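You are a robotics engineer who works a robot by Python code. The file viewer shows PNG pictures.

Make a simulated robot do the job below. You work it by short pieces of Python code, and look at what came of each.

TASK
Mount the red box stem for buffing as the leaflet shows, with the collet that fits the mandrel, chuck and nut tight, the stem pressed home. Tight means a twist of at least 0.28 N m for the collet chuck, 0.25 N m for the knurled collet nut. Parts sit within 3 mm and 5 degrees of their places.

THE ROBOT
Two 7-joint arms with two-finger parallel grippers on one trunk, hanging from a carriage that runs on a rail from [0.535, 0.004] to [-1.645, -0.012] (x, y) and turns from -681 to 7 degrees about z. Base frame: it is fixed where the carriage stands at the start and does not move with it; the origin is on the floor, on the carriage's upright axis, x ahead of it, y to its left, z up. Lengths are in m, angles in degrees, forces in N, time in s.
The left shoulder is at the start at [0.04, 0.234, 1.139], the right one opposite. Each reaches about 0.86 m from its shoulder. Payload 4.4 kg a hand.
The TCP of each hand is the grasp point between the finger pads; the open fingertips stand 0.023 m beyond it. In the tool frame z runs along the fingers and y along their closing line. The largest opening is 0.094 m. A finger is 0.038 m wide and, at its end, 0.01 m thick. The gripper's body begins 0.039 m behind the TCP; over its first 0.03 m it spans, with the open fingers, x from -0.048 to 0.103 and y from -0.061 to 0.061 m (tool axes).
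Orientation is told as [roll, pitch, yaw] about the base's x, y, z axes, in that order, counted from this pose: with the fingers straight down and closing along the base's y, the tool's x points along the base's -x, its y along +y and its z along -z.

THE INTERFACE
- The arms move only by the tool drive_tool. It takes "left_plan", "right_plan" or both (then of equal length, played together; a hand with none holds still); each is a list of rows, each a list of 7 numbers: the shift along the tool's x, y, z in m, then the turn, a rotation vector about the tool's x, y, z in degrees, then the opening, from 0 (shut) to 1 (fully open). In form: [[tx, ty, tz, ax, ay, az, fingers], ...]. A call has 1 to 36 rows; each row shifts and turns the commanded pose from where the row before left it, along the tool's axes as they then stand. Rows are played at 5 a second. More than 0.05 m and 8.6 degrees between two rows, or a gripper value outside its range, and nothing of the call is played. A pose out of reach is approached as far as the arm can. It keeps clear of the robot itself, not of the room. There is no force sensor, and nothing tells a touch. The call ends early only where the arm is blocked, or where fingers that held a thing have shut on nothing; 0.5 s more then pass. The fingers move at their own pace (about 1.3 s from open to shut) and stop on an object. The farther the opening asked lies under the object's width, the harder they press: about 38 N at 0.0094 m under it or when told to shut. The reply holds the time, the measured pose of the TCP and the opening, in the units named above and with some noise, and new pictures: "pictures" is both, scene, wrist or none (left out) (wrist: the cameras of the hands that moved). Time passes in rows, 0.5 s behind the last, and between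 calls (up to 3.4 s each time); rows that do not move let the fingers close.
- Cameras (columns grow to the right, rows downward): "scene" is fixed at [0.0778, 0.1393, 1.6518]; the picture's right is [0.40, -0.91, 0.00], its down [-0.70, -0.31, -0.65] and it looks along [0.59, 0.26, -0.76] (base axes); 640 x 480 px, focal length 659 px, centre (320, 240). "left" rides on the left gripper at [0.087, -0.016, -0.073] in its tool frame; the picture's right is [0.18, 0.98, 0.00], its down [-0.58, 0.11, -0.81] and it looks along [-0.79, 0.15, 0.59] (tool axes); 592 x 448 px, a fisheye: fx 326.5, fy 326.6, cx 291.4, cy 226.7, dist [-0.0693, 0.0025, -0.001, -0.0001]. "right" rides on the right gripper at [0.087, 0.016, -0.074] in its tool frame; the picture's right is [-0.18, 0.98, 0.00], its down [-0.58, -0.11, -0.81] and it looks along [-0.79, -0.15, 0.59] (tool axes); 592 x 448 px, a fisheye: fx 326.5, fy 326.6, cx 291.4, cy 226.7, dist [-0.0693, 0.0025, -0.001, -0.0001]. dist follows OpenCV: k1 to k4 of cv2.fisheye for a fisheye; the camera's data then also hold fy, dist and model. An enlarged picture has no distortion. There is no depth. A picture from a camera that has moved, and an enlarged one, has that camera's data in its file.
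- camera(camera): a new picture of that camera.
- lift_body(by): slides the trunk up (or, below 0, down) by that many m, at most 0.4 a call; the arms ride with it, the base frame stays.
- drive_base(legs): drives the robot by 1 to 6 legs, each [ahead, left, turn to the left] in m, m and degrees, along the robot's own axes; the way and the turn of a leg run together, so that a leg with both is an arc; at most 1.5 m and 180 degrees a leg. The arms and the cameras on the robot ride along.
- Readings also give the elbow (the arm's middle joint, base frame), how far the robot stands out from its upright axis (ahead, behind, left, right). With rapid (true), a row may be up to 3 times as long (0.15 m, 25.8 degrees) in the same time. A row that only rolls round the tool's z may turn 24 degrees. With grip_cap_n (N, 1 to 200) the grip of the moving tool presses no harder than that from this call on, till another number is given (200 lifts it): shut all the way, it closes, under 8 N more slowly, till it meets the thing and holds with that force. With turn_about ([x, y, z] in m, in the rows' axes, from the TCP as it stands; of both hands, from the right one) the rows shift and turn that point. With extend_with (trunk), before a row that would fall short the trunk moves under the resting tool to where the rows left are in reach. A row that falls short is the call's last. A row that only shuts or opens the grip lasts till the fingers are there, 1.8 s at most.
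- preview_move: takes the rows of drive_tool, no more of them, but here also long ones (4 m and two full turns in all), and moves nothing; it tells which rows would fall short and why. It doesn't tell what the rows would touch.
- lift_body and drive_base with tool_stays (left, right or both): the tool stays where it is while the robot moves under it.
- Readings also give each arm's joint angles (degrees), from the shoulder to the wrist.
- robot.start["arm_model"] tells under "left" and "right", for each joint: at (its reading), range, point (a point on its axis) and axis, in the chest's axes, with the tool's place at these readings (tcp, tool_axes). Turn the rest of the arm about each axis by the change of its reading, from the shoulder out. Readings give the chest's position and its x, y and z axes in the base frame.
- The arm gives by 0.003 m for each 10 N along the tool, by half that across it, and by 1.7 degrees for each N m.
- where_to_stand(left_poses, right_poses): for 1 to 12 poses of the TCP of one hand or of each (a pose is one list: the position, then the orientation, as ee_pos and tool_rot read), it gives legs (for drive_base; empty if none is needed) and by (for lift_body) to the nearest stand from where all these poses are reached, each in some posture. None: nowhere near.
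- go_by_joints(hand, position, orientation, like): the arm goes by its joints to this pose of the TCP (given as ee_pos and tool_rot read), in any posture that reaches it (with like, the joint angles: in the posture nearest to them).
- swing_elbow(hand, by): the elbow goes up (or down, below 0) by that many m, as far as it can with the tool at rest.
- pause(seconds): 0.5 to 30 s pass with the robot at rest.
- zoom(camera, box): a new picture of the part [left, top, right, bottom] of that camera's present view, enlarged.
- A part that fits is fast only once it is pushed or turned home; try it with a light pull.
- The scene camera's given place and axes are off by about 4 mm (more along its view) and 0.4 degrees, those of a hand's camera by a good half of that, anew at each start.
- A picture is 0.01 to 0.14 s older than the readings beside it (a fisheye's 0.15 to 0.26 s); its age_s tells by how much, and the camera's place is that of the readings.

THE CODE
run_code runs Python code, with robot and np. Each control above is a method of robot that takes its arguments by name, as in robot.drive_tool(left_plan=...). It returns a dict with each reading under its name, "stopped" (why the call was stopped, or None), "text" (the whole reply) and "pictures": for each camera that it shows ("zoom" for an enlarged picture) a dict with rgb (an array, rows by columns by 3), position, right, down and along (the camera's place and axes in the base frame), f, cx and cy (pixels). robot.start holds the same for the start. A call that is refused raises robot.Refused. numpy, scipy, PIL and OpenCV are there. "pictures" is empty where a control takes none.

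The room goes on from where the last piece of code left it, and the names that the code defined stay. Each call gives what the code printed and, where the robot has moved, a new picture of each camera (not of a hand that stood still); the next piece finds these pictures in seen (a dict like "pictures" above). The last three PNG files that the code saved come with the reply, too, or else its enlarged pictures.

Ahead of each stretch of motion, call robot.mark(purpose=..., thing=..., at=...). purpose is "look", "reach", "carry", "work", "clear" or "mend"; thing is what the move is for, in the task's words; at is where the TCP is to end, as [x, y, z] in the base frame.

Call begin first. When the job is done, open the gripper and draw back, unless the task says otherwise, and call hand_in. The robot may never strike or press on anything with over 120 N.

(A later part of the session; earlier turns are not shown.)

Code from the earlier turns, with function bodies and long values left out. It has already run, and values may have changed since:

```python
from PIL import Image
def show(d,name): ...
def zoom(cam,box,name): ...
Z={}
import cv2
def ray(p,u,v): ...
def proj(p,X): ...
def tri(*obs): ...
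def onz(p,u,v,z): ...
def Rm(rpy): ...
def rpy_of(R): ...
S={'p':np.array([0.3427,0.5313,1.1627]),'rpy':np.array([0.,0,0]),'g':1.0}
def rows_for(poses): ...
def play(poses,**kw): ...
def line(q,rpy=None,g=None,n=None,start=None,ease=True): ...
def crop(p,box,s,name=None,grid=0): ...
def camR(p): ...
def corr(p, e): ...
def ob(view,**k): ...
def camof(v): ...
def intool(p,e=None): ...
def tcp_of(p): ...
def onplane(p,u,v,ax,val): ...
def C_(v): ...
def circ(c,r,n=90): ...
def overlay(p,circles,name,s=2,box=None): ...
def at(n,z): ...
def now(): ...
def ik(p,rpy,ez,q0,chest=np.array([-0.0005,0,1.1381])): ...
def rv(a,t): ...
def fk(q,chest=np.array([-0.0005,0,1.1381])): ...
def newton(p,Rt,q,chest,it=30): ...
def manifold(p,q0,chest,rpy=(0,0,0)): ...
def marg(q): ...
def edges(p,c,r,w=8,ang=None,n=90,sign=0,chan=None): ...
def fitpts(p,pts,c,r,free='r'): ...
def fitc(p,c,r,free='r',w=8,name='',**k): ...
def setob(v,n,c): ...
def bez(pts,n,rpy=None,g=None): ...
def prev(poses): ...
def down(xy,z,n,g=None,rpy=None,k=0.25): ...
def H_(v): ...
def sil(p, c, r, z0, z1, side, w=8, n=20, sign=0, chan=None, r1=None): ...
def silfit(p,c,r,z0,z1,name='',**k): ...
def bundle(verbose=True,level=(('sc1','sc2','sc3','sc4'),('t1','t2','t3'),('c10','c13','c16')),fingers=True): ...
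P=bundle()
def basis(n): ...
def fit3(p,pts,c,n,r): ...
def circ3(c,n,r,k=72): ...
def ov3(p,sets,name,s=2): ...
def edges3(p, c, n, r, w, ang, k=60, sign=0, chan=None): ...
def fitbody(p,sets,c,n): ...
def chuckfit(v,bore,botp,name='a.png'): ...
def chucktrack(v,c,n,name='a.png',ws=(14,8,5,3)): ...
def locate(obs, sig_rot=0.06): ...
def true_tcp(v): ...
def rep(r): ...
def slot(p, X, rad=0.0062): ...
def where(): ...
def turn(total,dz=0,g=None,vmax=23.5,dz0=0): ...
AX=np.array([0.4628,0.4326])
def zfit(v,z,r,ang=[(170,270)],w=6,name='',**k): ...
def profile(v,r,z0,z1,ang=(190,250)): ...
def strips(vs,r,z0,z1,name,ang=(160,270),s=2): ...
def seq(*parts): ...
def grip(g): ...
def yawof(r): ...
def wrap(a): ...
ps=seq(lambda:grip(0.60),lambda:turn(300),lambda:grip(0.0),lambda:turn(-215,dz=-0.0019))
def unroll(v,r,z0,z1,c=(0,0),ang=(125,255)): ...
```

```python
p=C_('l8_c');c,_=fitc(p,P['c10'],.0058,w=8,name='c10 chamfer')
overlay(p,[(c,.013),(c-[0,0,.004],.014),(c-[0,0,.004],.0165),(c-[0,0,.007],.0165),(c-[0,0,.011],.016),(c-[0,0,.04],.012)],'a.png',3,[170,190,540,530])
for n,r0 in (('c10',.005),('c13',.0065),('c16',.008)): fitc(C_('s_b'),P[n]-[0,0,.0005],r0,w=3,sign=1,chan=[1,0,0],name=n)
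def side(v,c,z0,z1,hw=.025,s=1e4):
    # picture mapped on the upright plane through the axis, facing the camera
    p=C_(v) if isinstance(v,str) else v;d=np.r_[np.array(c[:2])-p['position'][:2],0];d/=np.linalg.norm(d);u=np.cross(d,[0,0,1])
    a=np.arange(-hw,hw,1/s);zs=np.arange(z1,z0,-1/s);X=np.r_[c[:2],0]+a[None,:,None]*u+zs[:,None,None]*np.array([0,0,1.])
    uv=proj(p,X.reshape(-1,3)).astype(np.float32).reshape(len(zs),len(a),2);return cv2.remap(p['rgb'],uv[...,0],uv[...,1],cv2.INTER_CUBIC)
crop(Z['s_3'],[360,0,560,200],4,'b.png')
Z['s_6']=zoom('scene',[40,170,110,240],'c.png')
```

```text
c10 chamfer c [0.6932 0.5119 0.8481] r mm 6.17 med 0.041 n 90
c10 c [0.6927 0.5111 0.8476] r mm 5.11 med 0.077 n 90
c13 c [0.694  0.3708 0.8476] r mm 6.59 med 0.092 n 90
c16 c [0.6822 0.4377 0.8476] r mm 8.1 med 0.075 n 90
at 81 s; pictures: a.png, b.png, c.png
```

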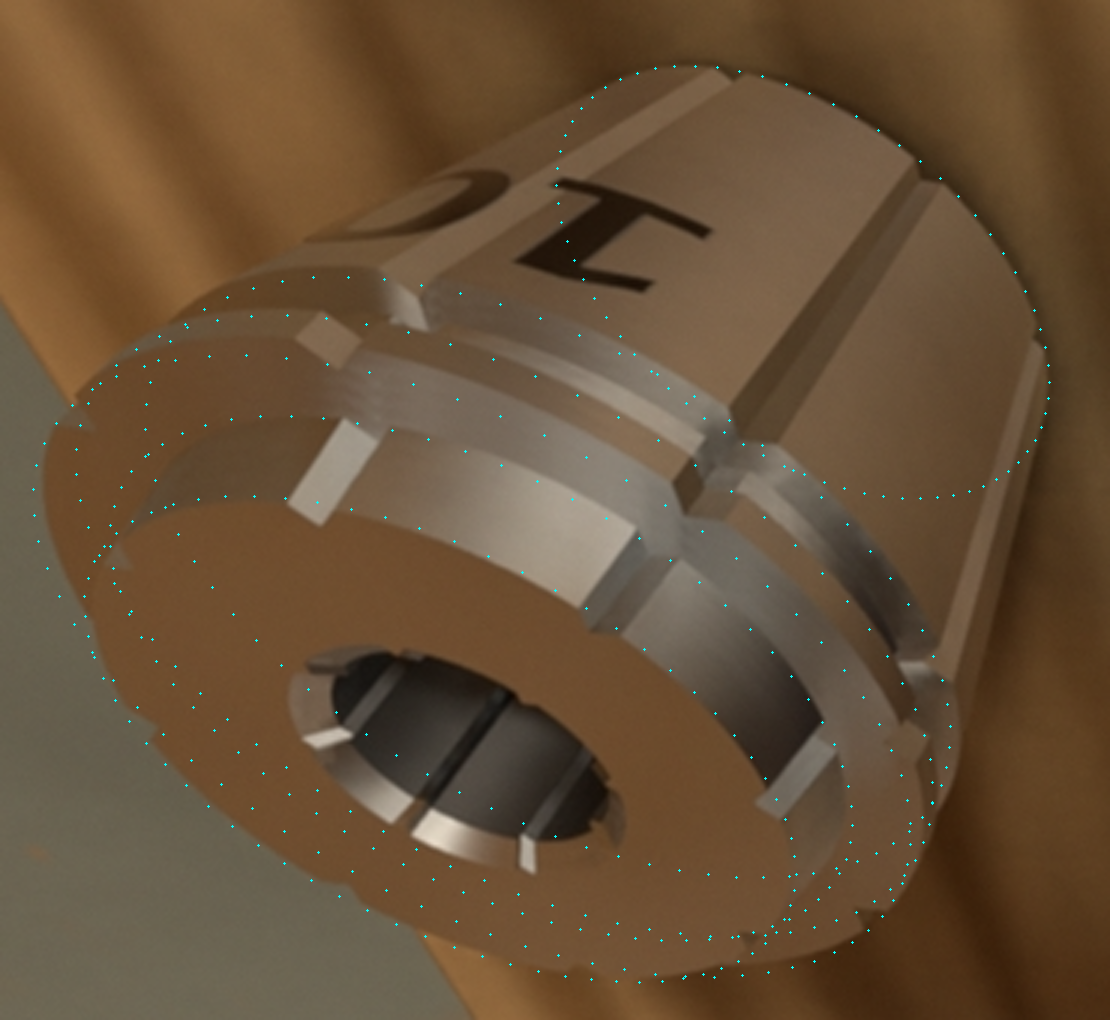

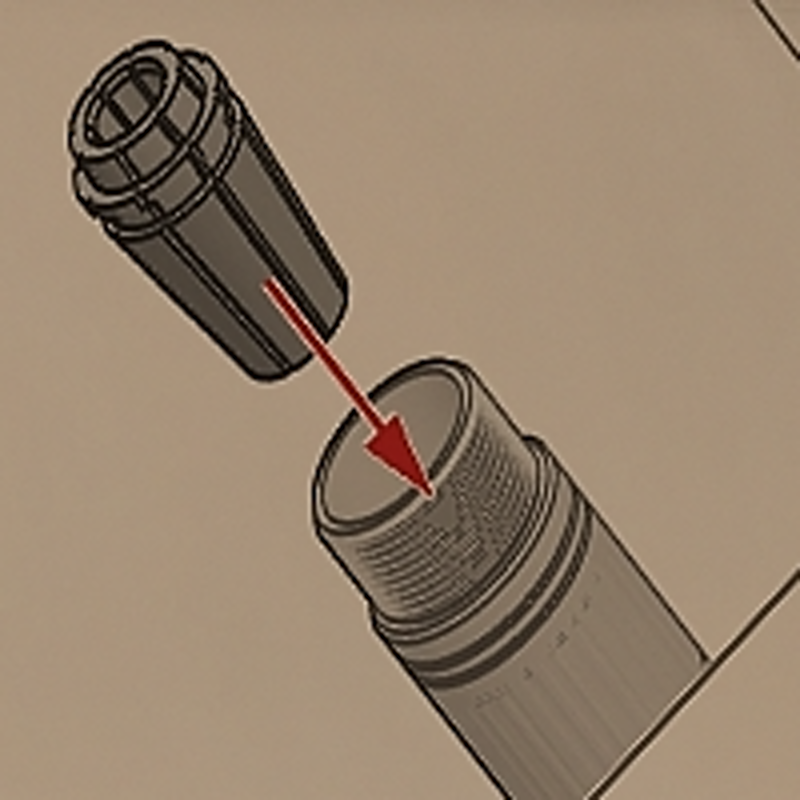

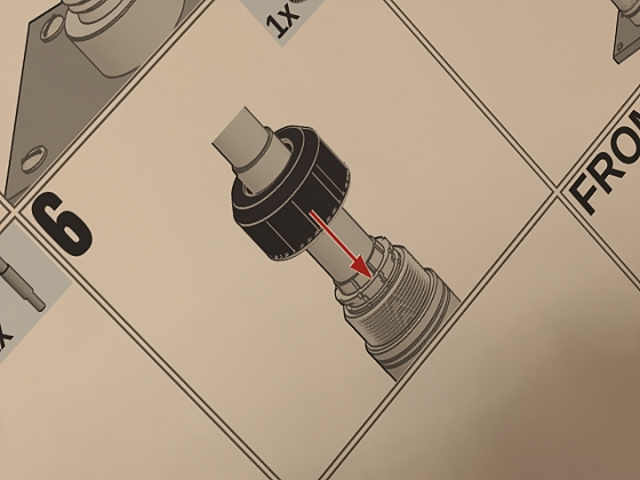

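```python
S['p']+=[-.0010,-.0009,0.0002];S['rpy']+=[0,0,-.25]
robot.mark(purpose='clear',thing='collet chuck',at=[0.4625,0.4328,0.925])
r=play(seq(lambda:grip(0.60),lambda:line([0.4625,0.4328,0.925],n=4)))
robot.mark(purpose='reach',thing='16 mm collet',at=[0.6823,0.438,0.8585])
ps=bez([[0.50,0.434,0.95],[0.64,0.437,0.95],[0.6823,0.438,0.94],[0.6823,0.438,0.90],[0.6823,0.438,0.8585]],16,rpy=[0,0,-70]);prev(ps)
r=play(ps);now()
Z['l27']=zoom('left',[220,70,370,220],'a.png')
Z['s27']=zoom('scene',[185,290,295,390],'b.png')
c,_=fitc(H_('l27'),[0,0,-.0105],.013,free='z',w=14,name='top')
overlay(H_('l27'),[(c,.013),(c,.0092),(c-[0,0,.04],.012)],'c.png',2)
```

```text
t 82.7 pos [0.4619, 0.4339, 0.9256] rot [-0.1, 0.2, -131.9] w 0.0567 | d mm [-0.6  1.1  0.6] dyaw 0.35 chest [0.0, 0.0] 0.0011 J [-1.3, 102.8, 12.4, 124.1, 106.6, -91.7, -96.2] stop None
t 86.1 pos [0.682, 0.4382, 0.8588] rot [0.0, 0.1, -69.7] w 0.0567 | d mm [-0.3  0.2  0.3] dyaw 0.3 chest [0.0, 0.0] 0.0011 J [-49.5, 137.0, 25.1, 81.2, 126.9, -65.1, -57.0] stop None
tcp from cam [0.6807 0.4381 0.8591] [ 2.000e-02  1.500e-01 -6.988e+01] d mm [-1.6  0.1  0.6]
top c [ 0.001  -0.0003 -0.013 ] r mm 13.0 med 0.024 n 90
at 86 s; pictures: scene, left, a.png, b.png, c.png
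```

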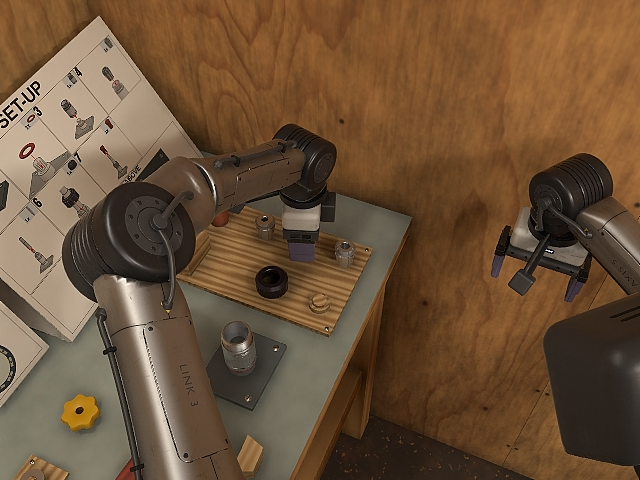

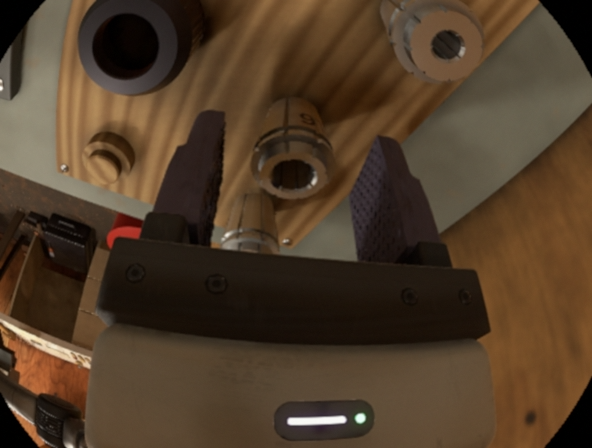

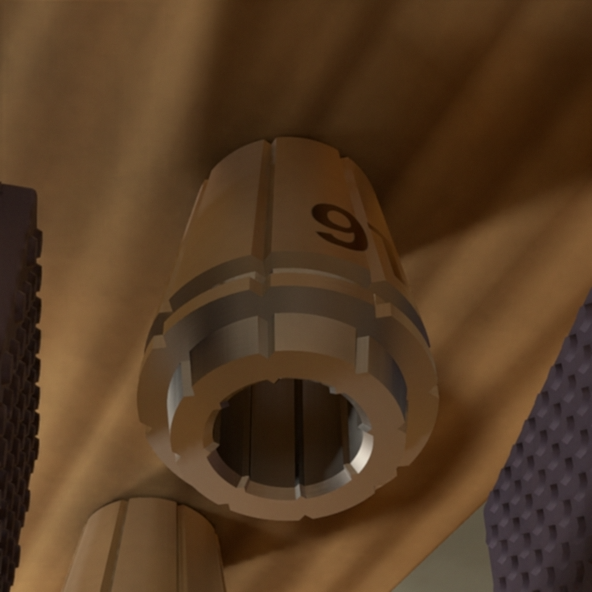

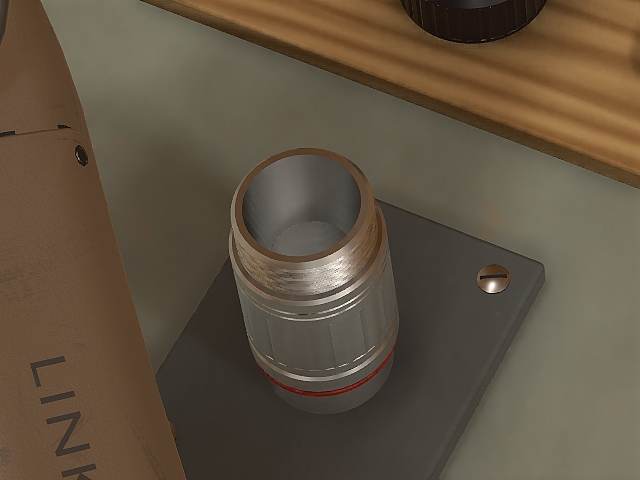

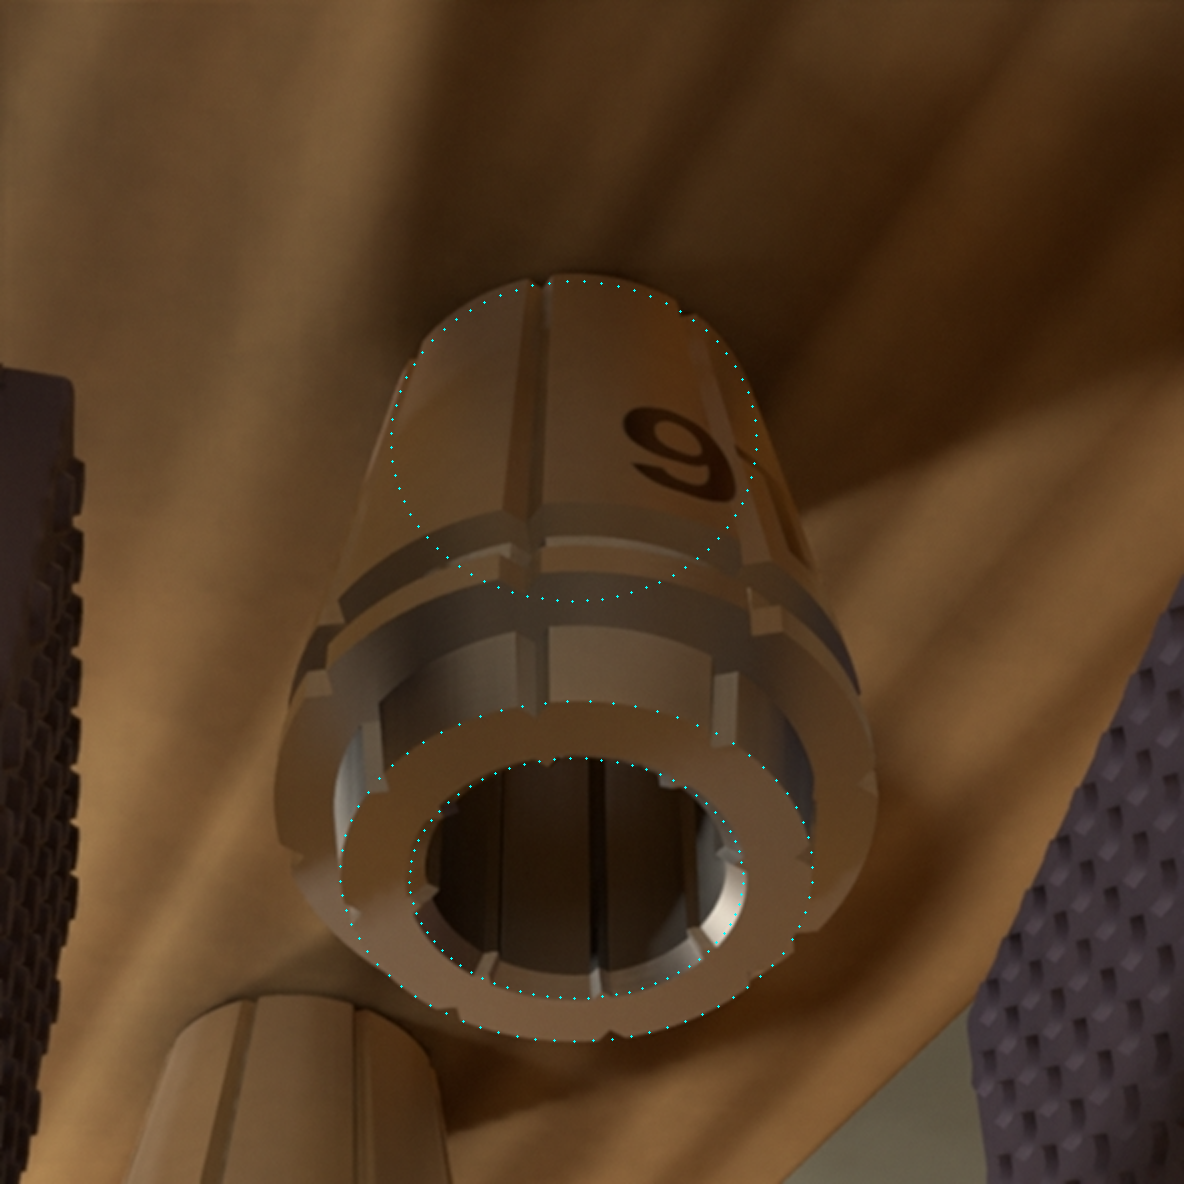

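```python
def hshift(dx,dy,dz=0):
    a=np.radians(S['rpy'][2]);return np.array([dx*np.cos(a)-dy*np.sin(a),dx*np.sin(a)+dy*np.cos(a),dz])
fitc(C_('s_b'),P['c16'],.0128,w=3,ang=[(130,290)],name='top face radius (scene)')
fitc(C_('l8_c'),P['c10'],.0128,w=5,name='top face radius (hand)')
fitc(C_('s27'),np.r_[AX,.8925],.01635,w=4,sign=1,chan=[1,0,-1],name='chuck top');zfit('s27',.8925,.01635,ang=[(0,360)],sign=1,chan=[1,0,-1])
r=play(seq(lambda:[(S['p']+hshift(0,-.0005,-.0015),S['rpy'],0.45)],lambda:grip(0.0)));now()
Z['l28']=zoom('left',[220,70,370,220],'a.png')
c,_=fitc(H_('l28'),[0,0,-.0105],.0128,free='z',w=14,name='top')
```

```text
top face radius (scene) c [0.6826 0.4379 0.8481] r mm 12.62 med 0.005 n 40
top face radius (hand) c [0.6932 0.5119 0.8481] r mm 12.73 med 0.003 n 90
chuck top c [0.463  0.4329 0.8925] r mm 16.41 med 0.003 n 90
 s27 z 0.89308 med 0.07 120
t 87.1 pos [0.6816, 0.4387, 0.8572] rot [0.0, 0.1, -69.7] w 0.0318 | d mm [-0.2  0.9  0.2] dyaw 0.3 chest [0.0, 0.0] 0.0012 J [-49.7, 136.9, 25.2, 81.3, 126.8, -65.0, -56.9] stop None
tcp from cam [0.6817 0.4379 0.8563] [-1.000e-02  8.000e-02 -6.989e+01] d mm [-0.1  0.  -0.7]
top c [ 0.0007  0.0003 -0.0089] r mm 12.8 med 0.024 n 90
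at 87 s; pictures: scene, left, a.png
```

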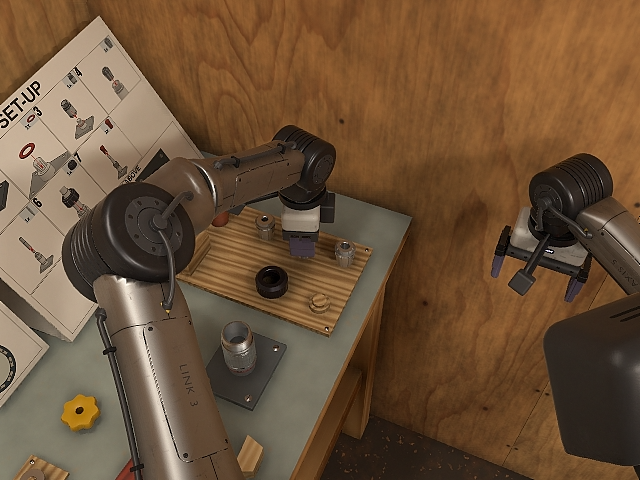

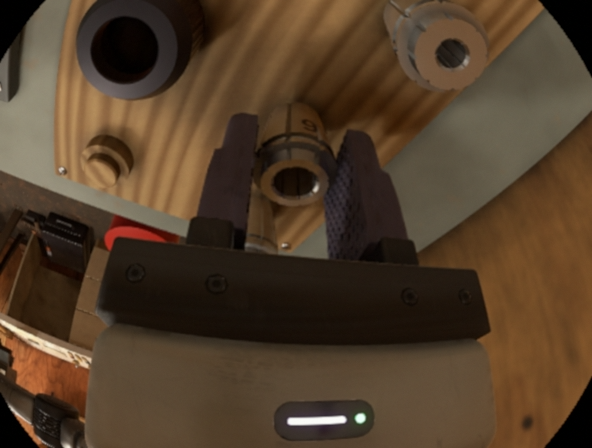

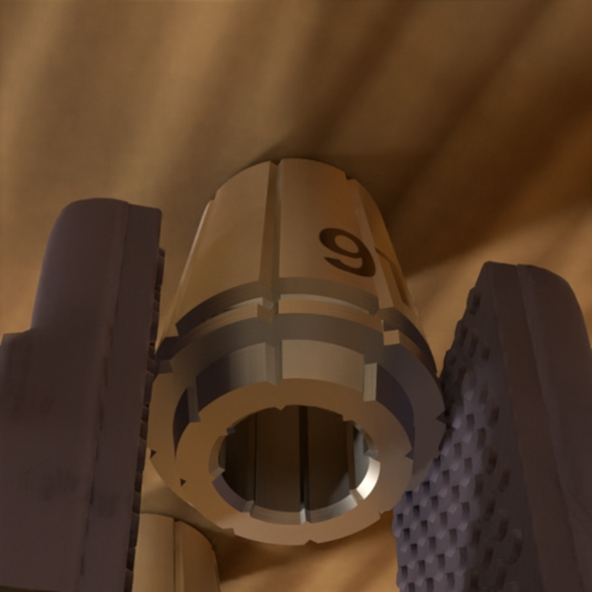

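```python
robot.mark(purpose='carry',thing='16 mm collet',at=[0.4628,0.4326,0.917])
ps=bez([[0.6818,0.4378,0.94],[0.62,0.436,1.0],[0.4628,0.4324,1.0],[0.4628,0.4324,0.954]],15,rpy=[0,0,-25]);prev(ps)
r=play(ps);now()
Z['l29']=zoom('left',[205,35,385,220],'a.png')
Z['s29']=zoom('scene',[180,275,290,375],'b.png')
p=H_('l29')
c,_=fitc(p,[0,0,-.0083],.0127,free='z',w=14,name='top')
cb,_=fitc(p,c-[0,0,.0395],.012,free='',w=10,ang=[(135,245)],name='bottom')
cc,_=fitc(p,[0,0,-.061],.01635,free='z',w=12,ang=[(115,265)],sign=1,chan=[1,1,1],name='chuck bore')
overlay(p,[(c,.0127),(cb,.012),(cc,.01635),(cc-[0,0,.0645],.022)],'c.png')
```

```text
t 90.5 pos [0.4617, 0.4323, 0.9535] rot [0.1, -0.2, -25.0] w 0.0318 | d mm [-1.1 -0.1 -0.5] dyaw 0.0 chest [0.0001, 0.0001] 0.0011 J [4.0, 123.4, -2.3, 122.1, 120.1, -74.8, 1.1] stop None
tcp from cam [0.4626 0.4321 0.9546] [  0.03  -0.26 -24.95] d mm [-0.2 -0.3  0.6]
top c [ 0.0001  0.0001 -0.0084] r mm 12.7 med 0.04 n 90
bottom c [ 0.0001  0.0001 -0.0479] r mm 12.0 med 0.009 n 27
chuck bore c [-0.0012  0.0003 -0.0607] r mm 16.35 med 0.009 n 26
at 90 s; pictures: scene, left, a.png, b.png, c.png
```

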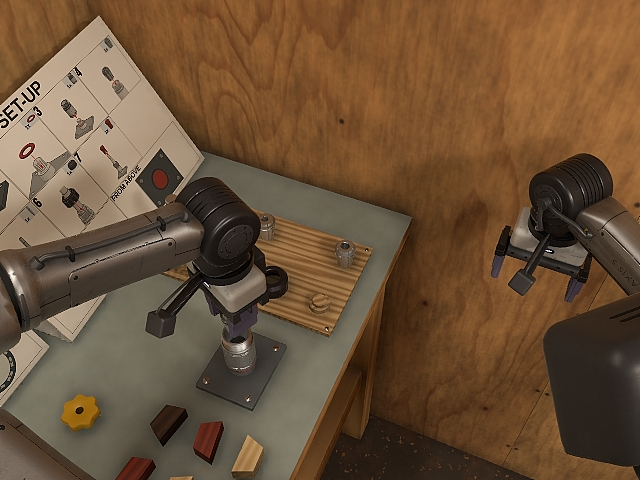

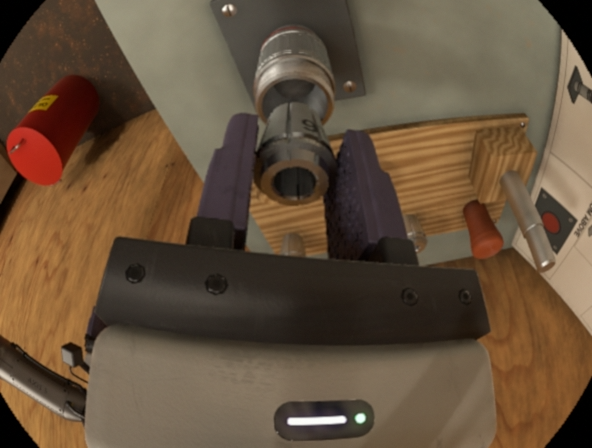

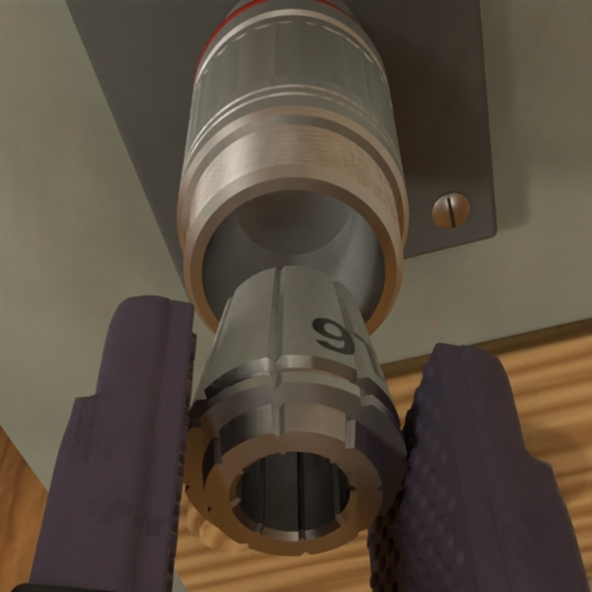

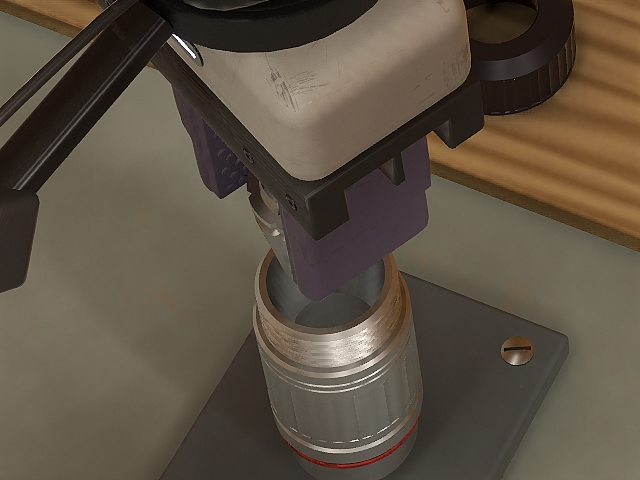

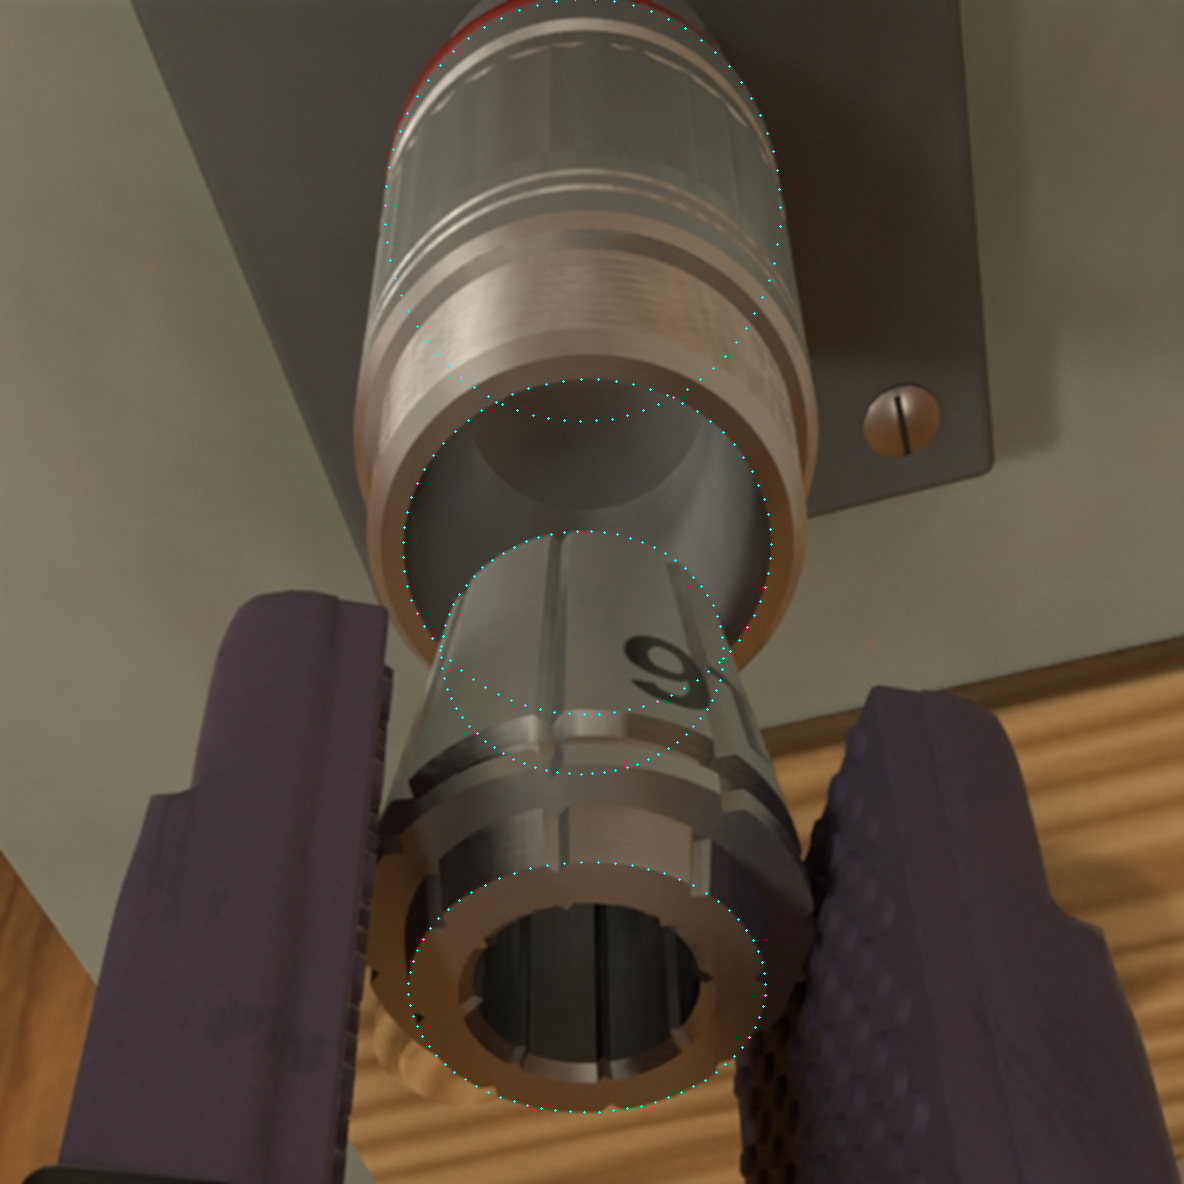

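```python
Z['l29_m']=robot.zoom(camera='left',box=[440,150,580,290])['pictures']['zoom'];show(Z['l29_m'],'c.png')
q=S['p']+hshift(-.0009,.0002,-.0366)
r=play(seq(lambda:down(q[:2],q[2],8),lambda:grip(0.55)));now()
Z['l30']=zoom('left',[220,70,370,220],'a.png')
p=H_('l30')
c,_=fitc(p,[0,0,-.014],.0127,free='z',w=16,name='top')
overlay(p,[(c,.0127),([0,0,-.024],.0187),([0,0,-.024-.0175],.022)],'b.png')
```

```text
t 92.7 pos [0.4627, 0.4343, 0.9172] rot [0.1, -0.2, -25.0] w 0.0519 | d mm [ 0.6  1.3 -0.2] dyaw 0.0 chest [0.0, 0.0] 0.0011 J [1.6, 121.2, -4.5, 124.3, 115.4, -71.0, 3.2] stop None
tcp from cam [0.4618 0.4328 0.9182] [  0.03  -0.23 -25.03] d mm [-0.3 -0.2  0.8]
top c [ 0.0006 -0.0001 -0.0124] r mm 12.7 med 0.031 n 90
at 93 s; pictures: scene, left, c.png, a.png, b.png
```

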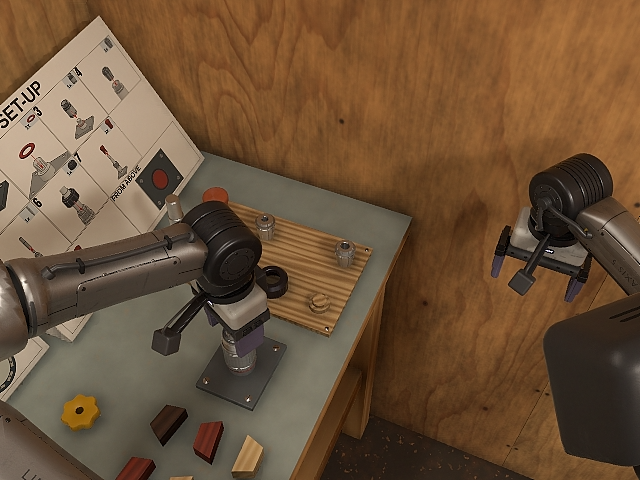

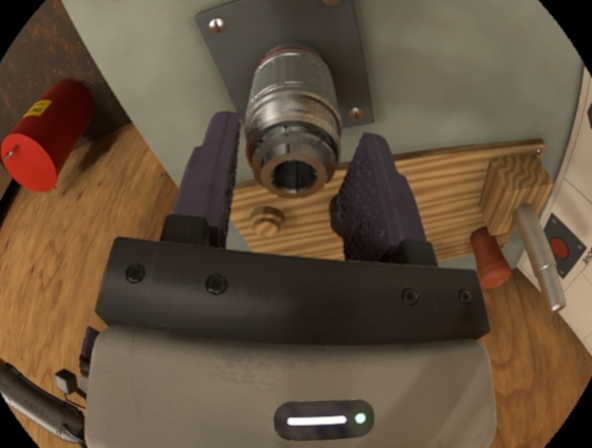

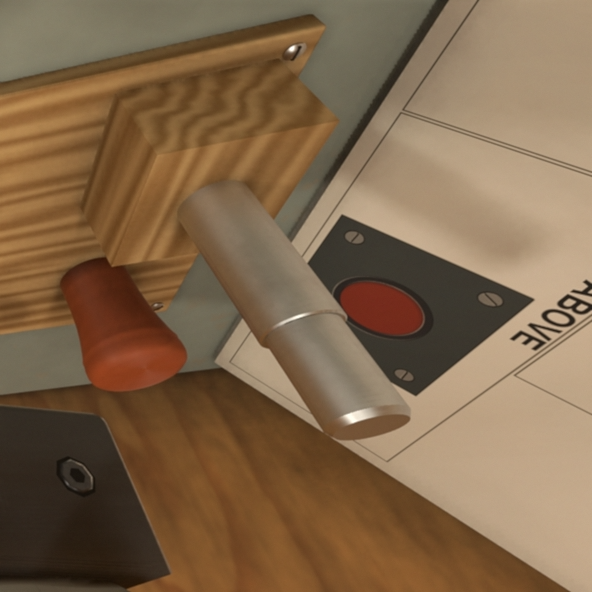

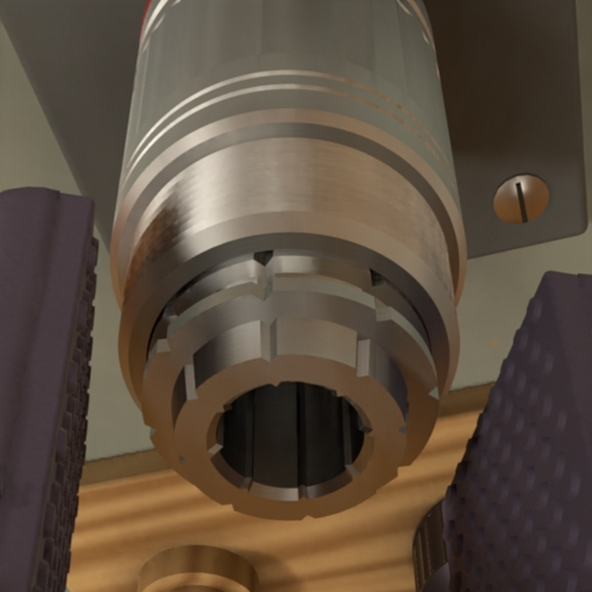

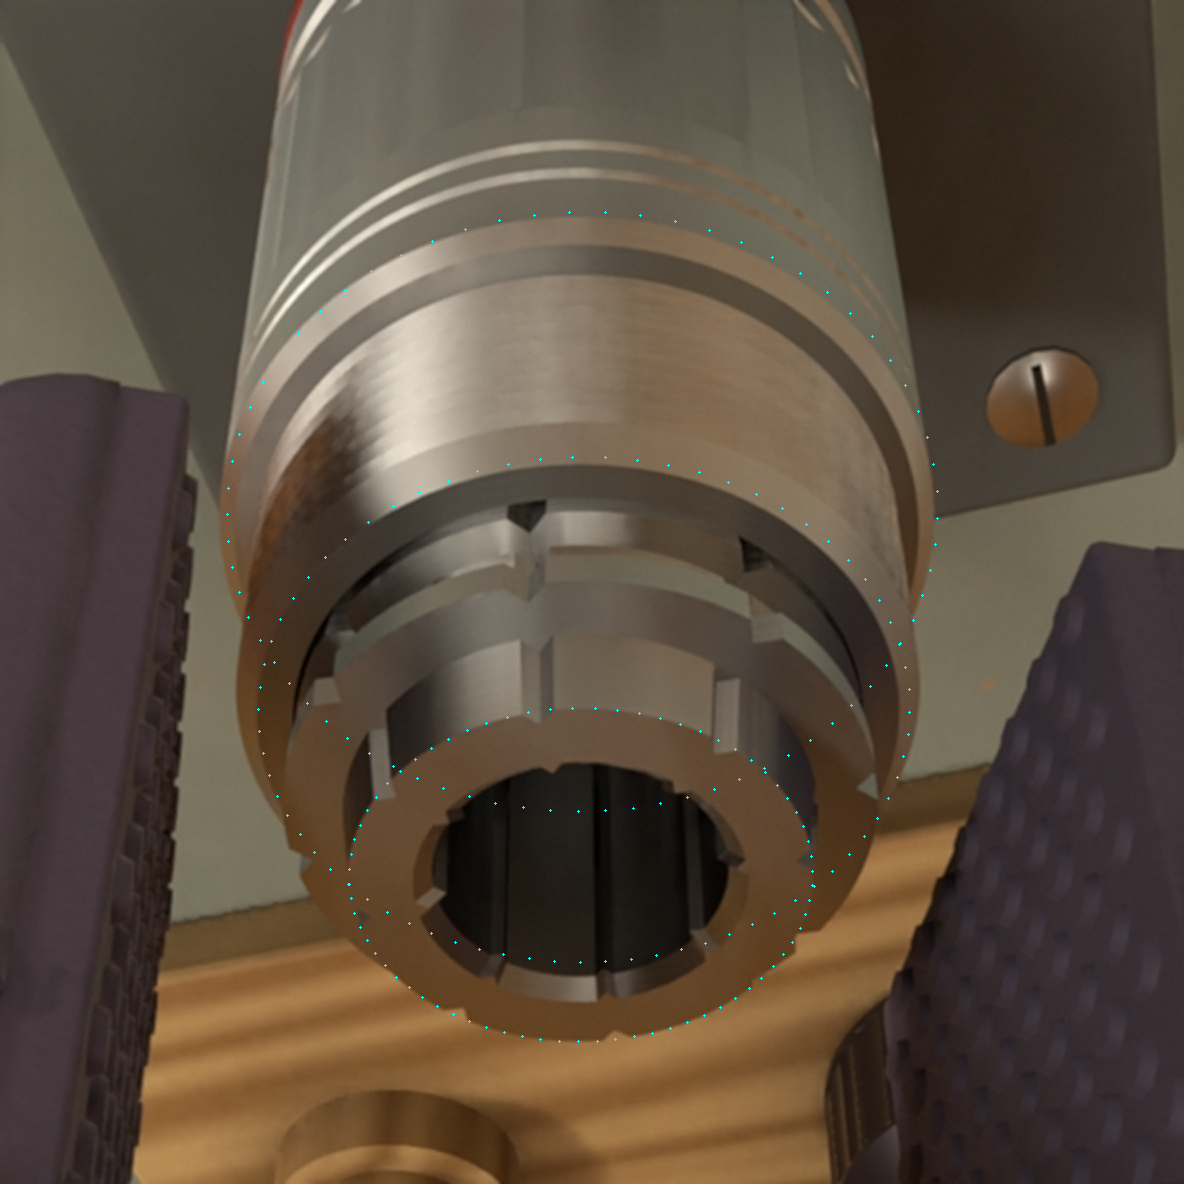

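```python
print(tri((C_('s_a'),190,85),(C_('l_tr'),484,463),(C_('l29_m'),374,428)), tri((C_('s_a'),379.5,72.5),(C_('l1_c'),287,504),(C_('l29_m'),141,372)))
silfit(C_('s_a'),P['man'],.0112,.86,.90,'body',w=4);silfit(C_('s_a'),P['man'],.010,.918,.938,'tenon',w=4)
silfit(C_('l29_m'),P['man'],.0112,.86,.90,'body',w=8);silfit(C_('l29_m'),P['man'],.010,.918,.938,'tenon',w=8)
robot.mark(purpose='clear',thing='16 mm collet',at=[0.4622,0.433,0.945])
r=play(line([0.4622,0.433,0.945],n=3))
robot.mark(purpose='reach',thing='mandrel',at=[0.5988,0.609,0.913])
ps=bez([[0.47,0.445,1.0],[0.57,0.58,1.03],[0.5988,0.609,1.03],[0.5988,0.609,0.98],[0.5988,0.609,0.913]],16,rpy=[0,0,5],g=0.50);prev(ps)
print(np.array([q for q,_,_ in ps]).round(3)[6:])
r=play(ps);now()
Z['l31']=zoom('left',[190,40,410,260],'a.png')
Z['s31']=zoom('scene',[185,290,295,390],'b.png')
```

```text
(array([0.5972, 0.6091, 0.9451]), [0.0012, 0.0006, 0.0017]) (array([0.6852, 0.5999, 0.8713]), [0.0, 0.0008, 0.0008])
body axis at given r [0.5787 0.5907] | at given dist [0.5989 0.6089] r 11.65 mad mm [np.float64(0.08), np.float64(0.003)]
tenon axis at given r [0.5907 0.6016] | at given dist [0.5988 0.6089] r 10.16 mad mm [np.float64(0.001), np.float64(0.04)]
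body axis at given r [0.5925 0.6066] | at given dist [0.5978 0.6104] r 11.48 mad mm [np.float64(0.032), np.float64(0.039)]
tenon axis at given r [0.5988 0.6112] | at given dist [0.5977 0.6105] r 9.95 mad mm [np.float64(0.028), np.float64(0.025)]
t 93.8 pos [0.4619, 0.4345, 0.9445] rot [0.2, -0.2, -25.0] w 0.0519 | d mm [-0.3  1.5 -0.5] dyaw 0.0 chest [0.0, 0.0] 0.0011 J [3.9, 122.4, -2.9, 122.9, 118.6, -74.2, 1.9] stop None
[[0.545 0.543 1.011]
 [0.565 0.569 1.011]
 [0.581 0.588 1.005]
 [0.59  0.599 0.993]
 [0.596 0.605 0.976]
 [0.598 0.608 0.957]
 [0.599 0.609 0.94 ]
 [0.599 0.609 0.925]
 [0.599 0.609 0.916]
 [0.599 0.609 0.913]]
t 97.3 pos [0.5979, 0.6092, 0.9115] rot [-0.3, 0.1, 4.9] w 0.047 | d mm [-0.9  0.2 -1.5] dyaw -0.1 chest [0.0, 0.0] 0.0011 J [-31.3, 125.1, 7.4, 75.2, 127.7, -73.5, -3.5] stop None
tcp from cam [0.5982 0.6083 0.9129] [-0.22 -0.04  4.86] d mm [-0.6 -0.7 -0.1]
at 97 s; pictures: scene, left, a.png, b.png
```

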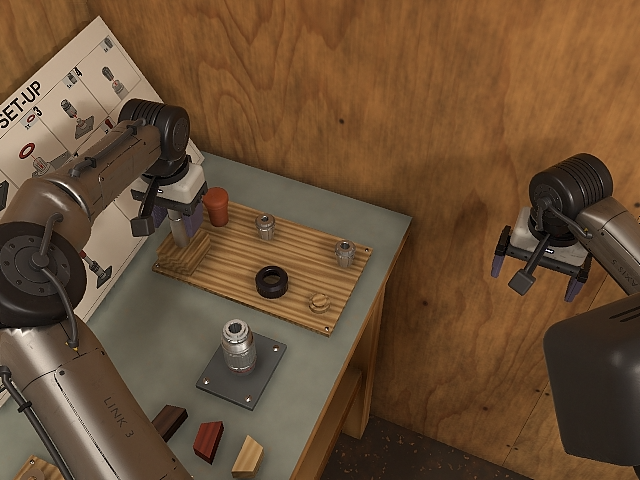

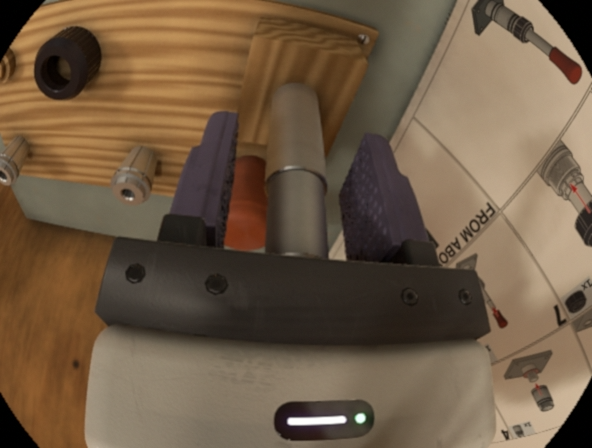

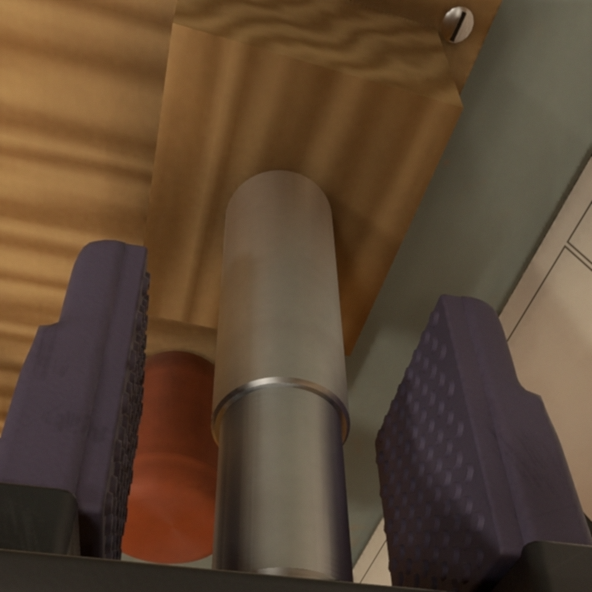

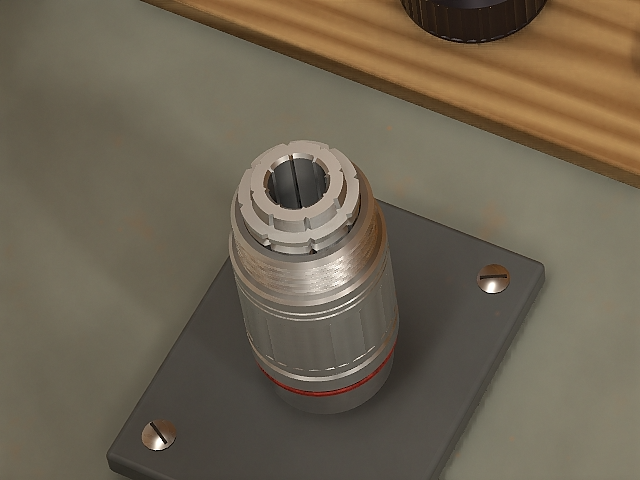

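```python
p=H_('l31')
a=silfit(p,[0,.001,0],.0115,-.055,-.01,'body',w=10);b=silfit(p,[0,.001,0],.010,.002,.015,'tenon',w=10)
cb,_=fitc(p,[a[0],a[1],-.066],.0115,free='z',w=10,ang=[(115,265)],name='body bottom')
ct,_=fitc(p,[a[0],a[1],-.004],.0115,free='z',w=10,ang=[(115,265)],name='body top')
overlay(p,[(cb,.0115),(ct,.0115)],'a.png')
zfit('s31',.9043,.0127,ang=[(0,360)],w=3,name='collet top');fitc(C_('s31'),np.r_[AX,.9043],.0127,w=3,name='collet top')
Z['l31_f']=zoom('left',[460,0,592,100],'b.png')
```

```text
body axis at given r [-0.0015  0.0003] | at given dist [0.0001 0.0006] r 11.71 mad mm [np.float64(0.056), np.float64(0.036)]
tenon axis at given r [-0.0015  0.0002] | at given dist [0.0001 0.0005] r 10.19 mad mm [np.float64(0.01), np.float64(0.027)]
body bottom c [-0.0013  0.0004 -0.0655] r mm 11.5 med 0.002 n 37
body top c [-0.0008  0.0004 -0.0053] r mm 11.5 med 0.038 n 37
collet top s31 z 0.90548 med 0.21 120
collet top c [0.4632 0.4331 0.9043] r mm 12.68 med 0.074 n 90
at 97 s; pictures: a.png, b.png
```

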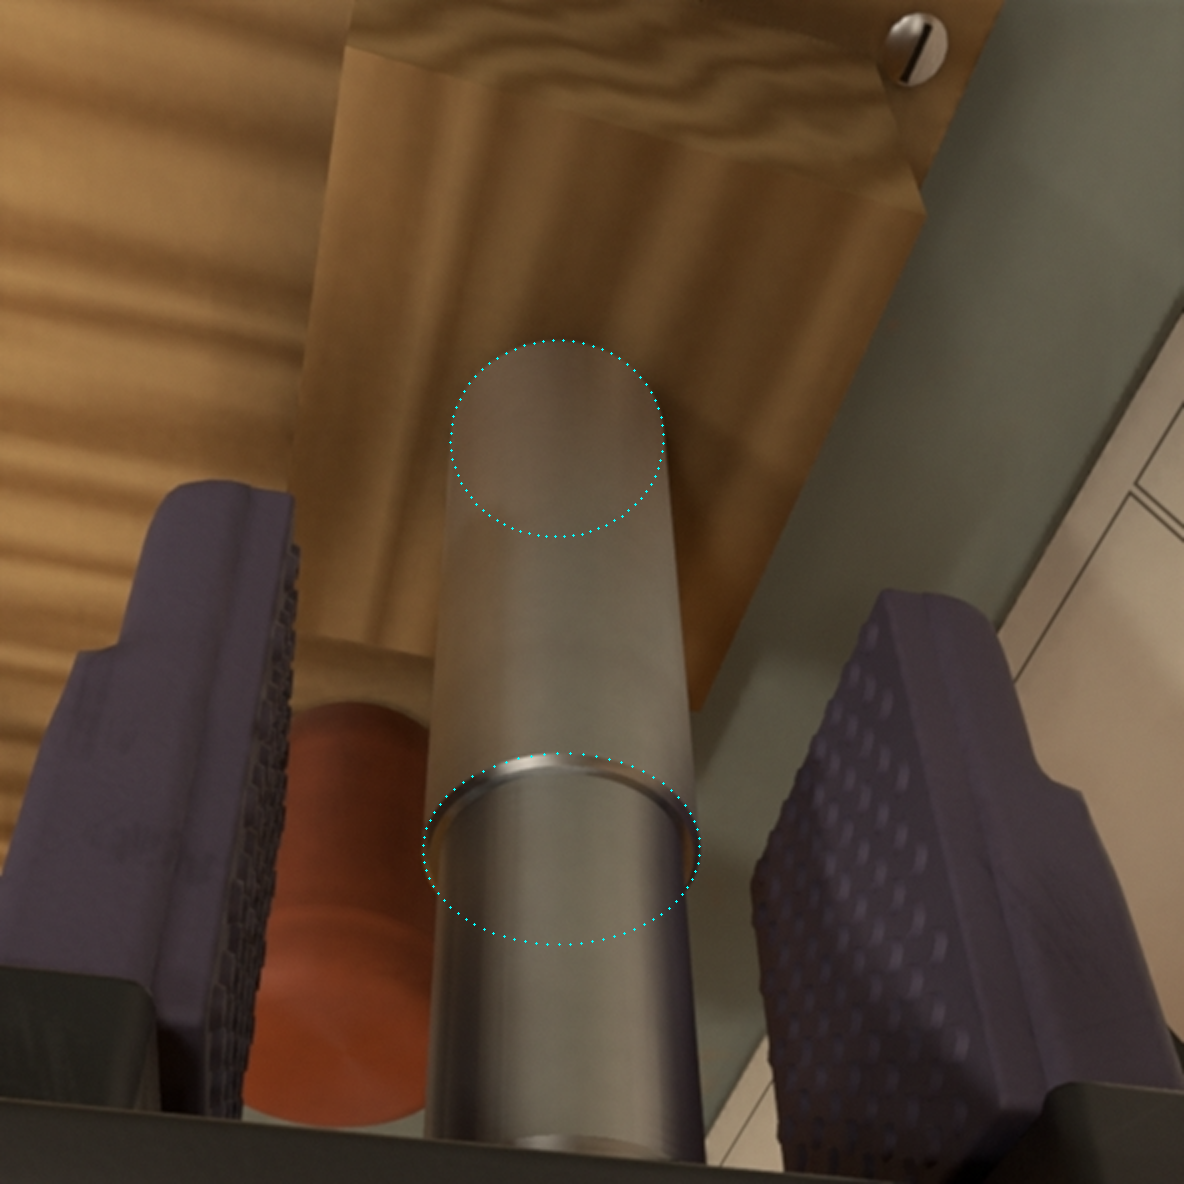

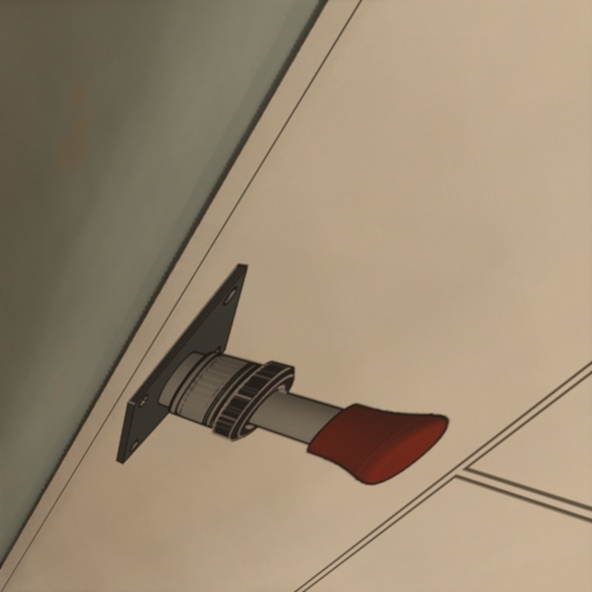

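```python
S['rpy']=np.array([-.2,0,4.9])
r=play(seq(lambda:[(S['p']+hshift(-.001,.0003,0),np.array([0,0,5.]),0.35)],lambda:grip(0.0)))
robot.mark(purpose='carry',thing='mandrel',at=[0.4628,0.4326,0.971])
r=play(line(S['p']+[0,0,0.065],n=7));now()
Z['l32']=zoom('left',[190,40,410,260],'a.png')
Z['s32']=zoom('scene',[130,170,240,270],'b.png')
Z['l32_z']=zoom('left',[250,45,340,125],'c.png')
p=H_('l32')
cb,_=fitc(p,[0,0,-.0655],.0115,free='z',w=10,ang=[(115,265)],name='body bottom')
ct,_=fitc(p,[0,0,-.0053],.0115,free='z',w=6,ang=[(115,265)],name='body top')
```

```text
t 98.4 pos [0.5968, 0.6089, 0.9122] rot [0.2, -0.2, 4.9] w 0.0228 | d mm [-1.  -0.3 -0.8] dyaw -0.1 chest [0.0, 0.0] 0.0012 J [-30.8, 125.0, 7.1, 75.8, 127.2, -73.1, -3.0] stop None
t 100.2 pos [0.5961, 0.6097, 0.9783] rot [0.2, -0.2, 4.9] w 0.0225 | d mm [-1.7  0.5  0.3] dyaw -0.1 chest [0.0002, 0.0002] 0.0011 J [-26.7, 127.8, 7.5, 71.6, 129.5, -80.4, -5.2] stop None
tcp from cam [0.5947 0.608  0.9797] [ 0.25 -0.25  4.87] d mm [-3.1 -1.2  1.7]
body bottom c [-0.0006 -0.0003 -0.0636] r mm 11.5 med 0.003 n 37
body top c [-0.0023 -0.0003 -0.0022] r mm 11.5 med 0.073 n 37
at 100 s; pictures: scene, left, a.png, b.png, c.png
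```

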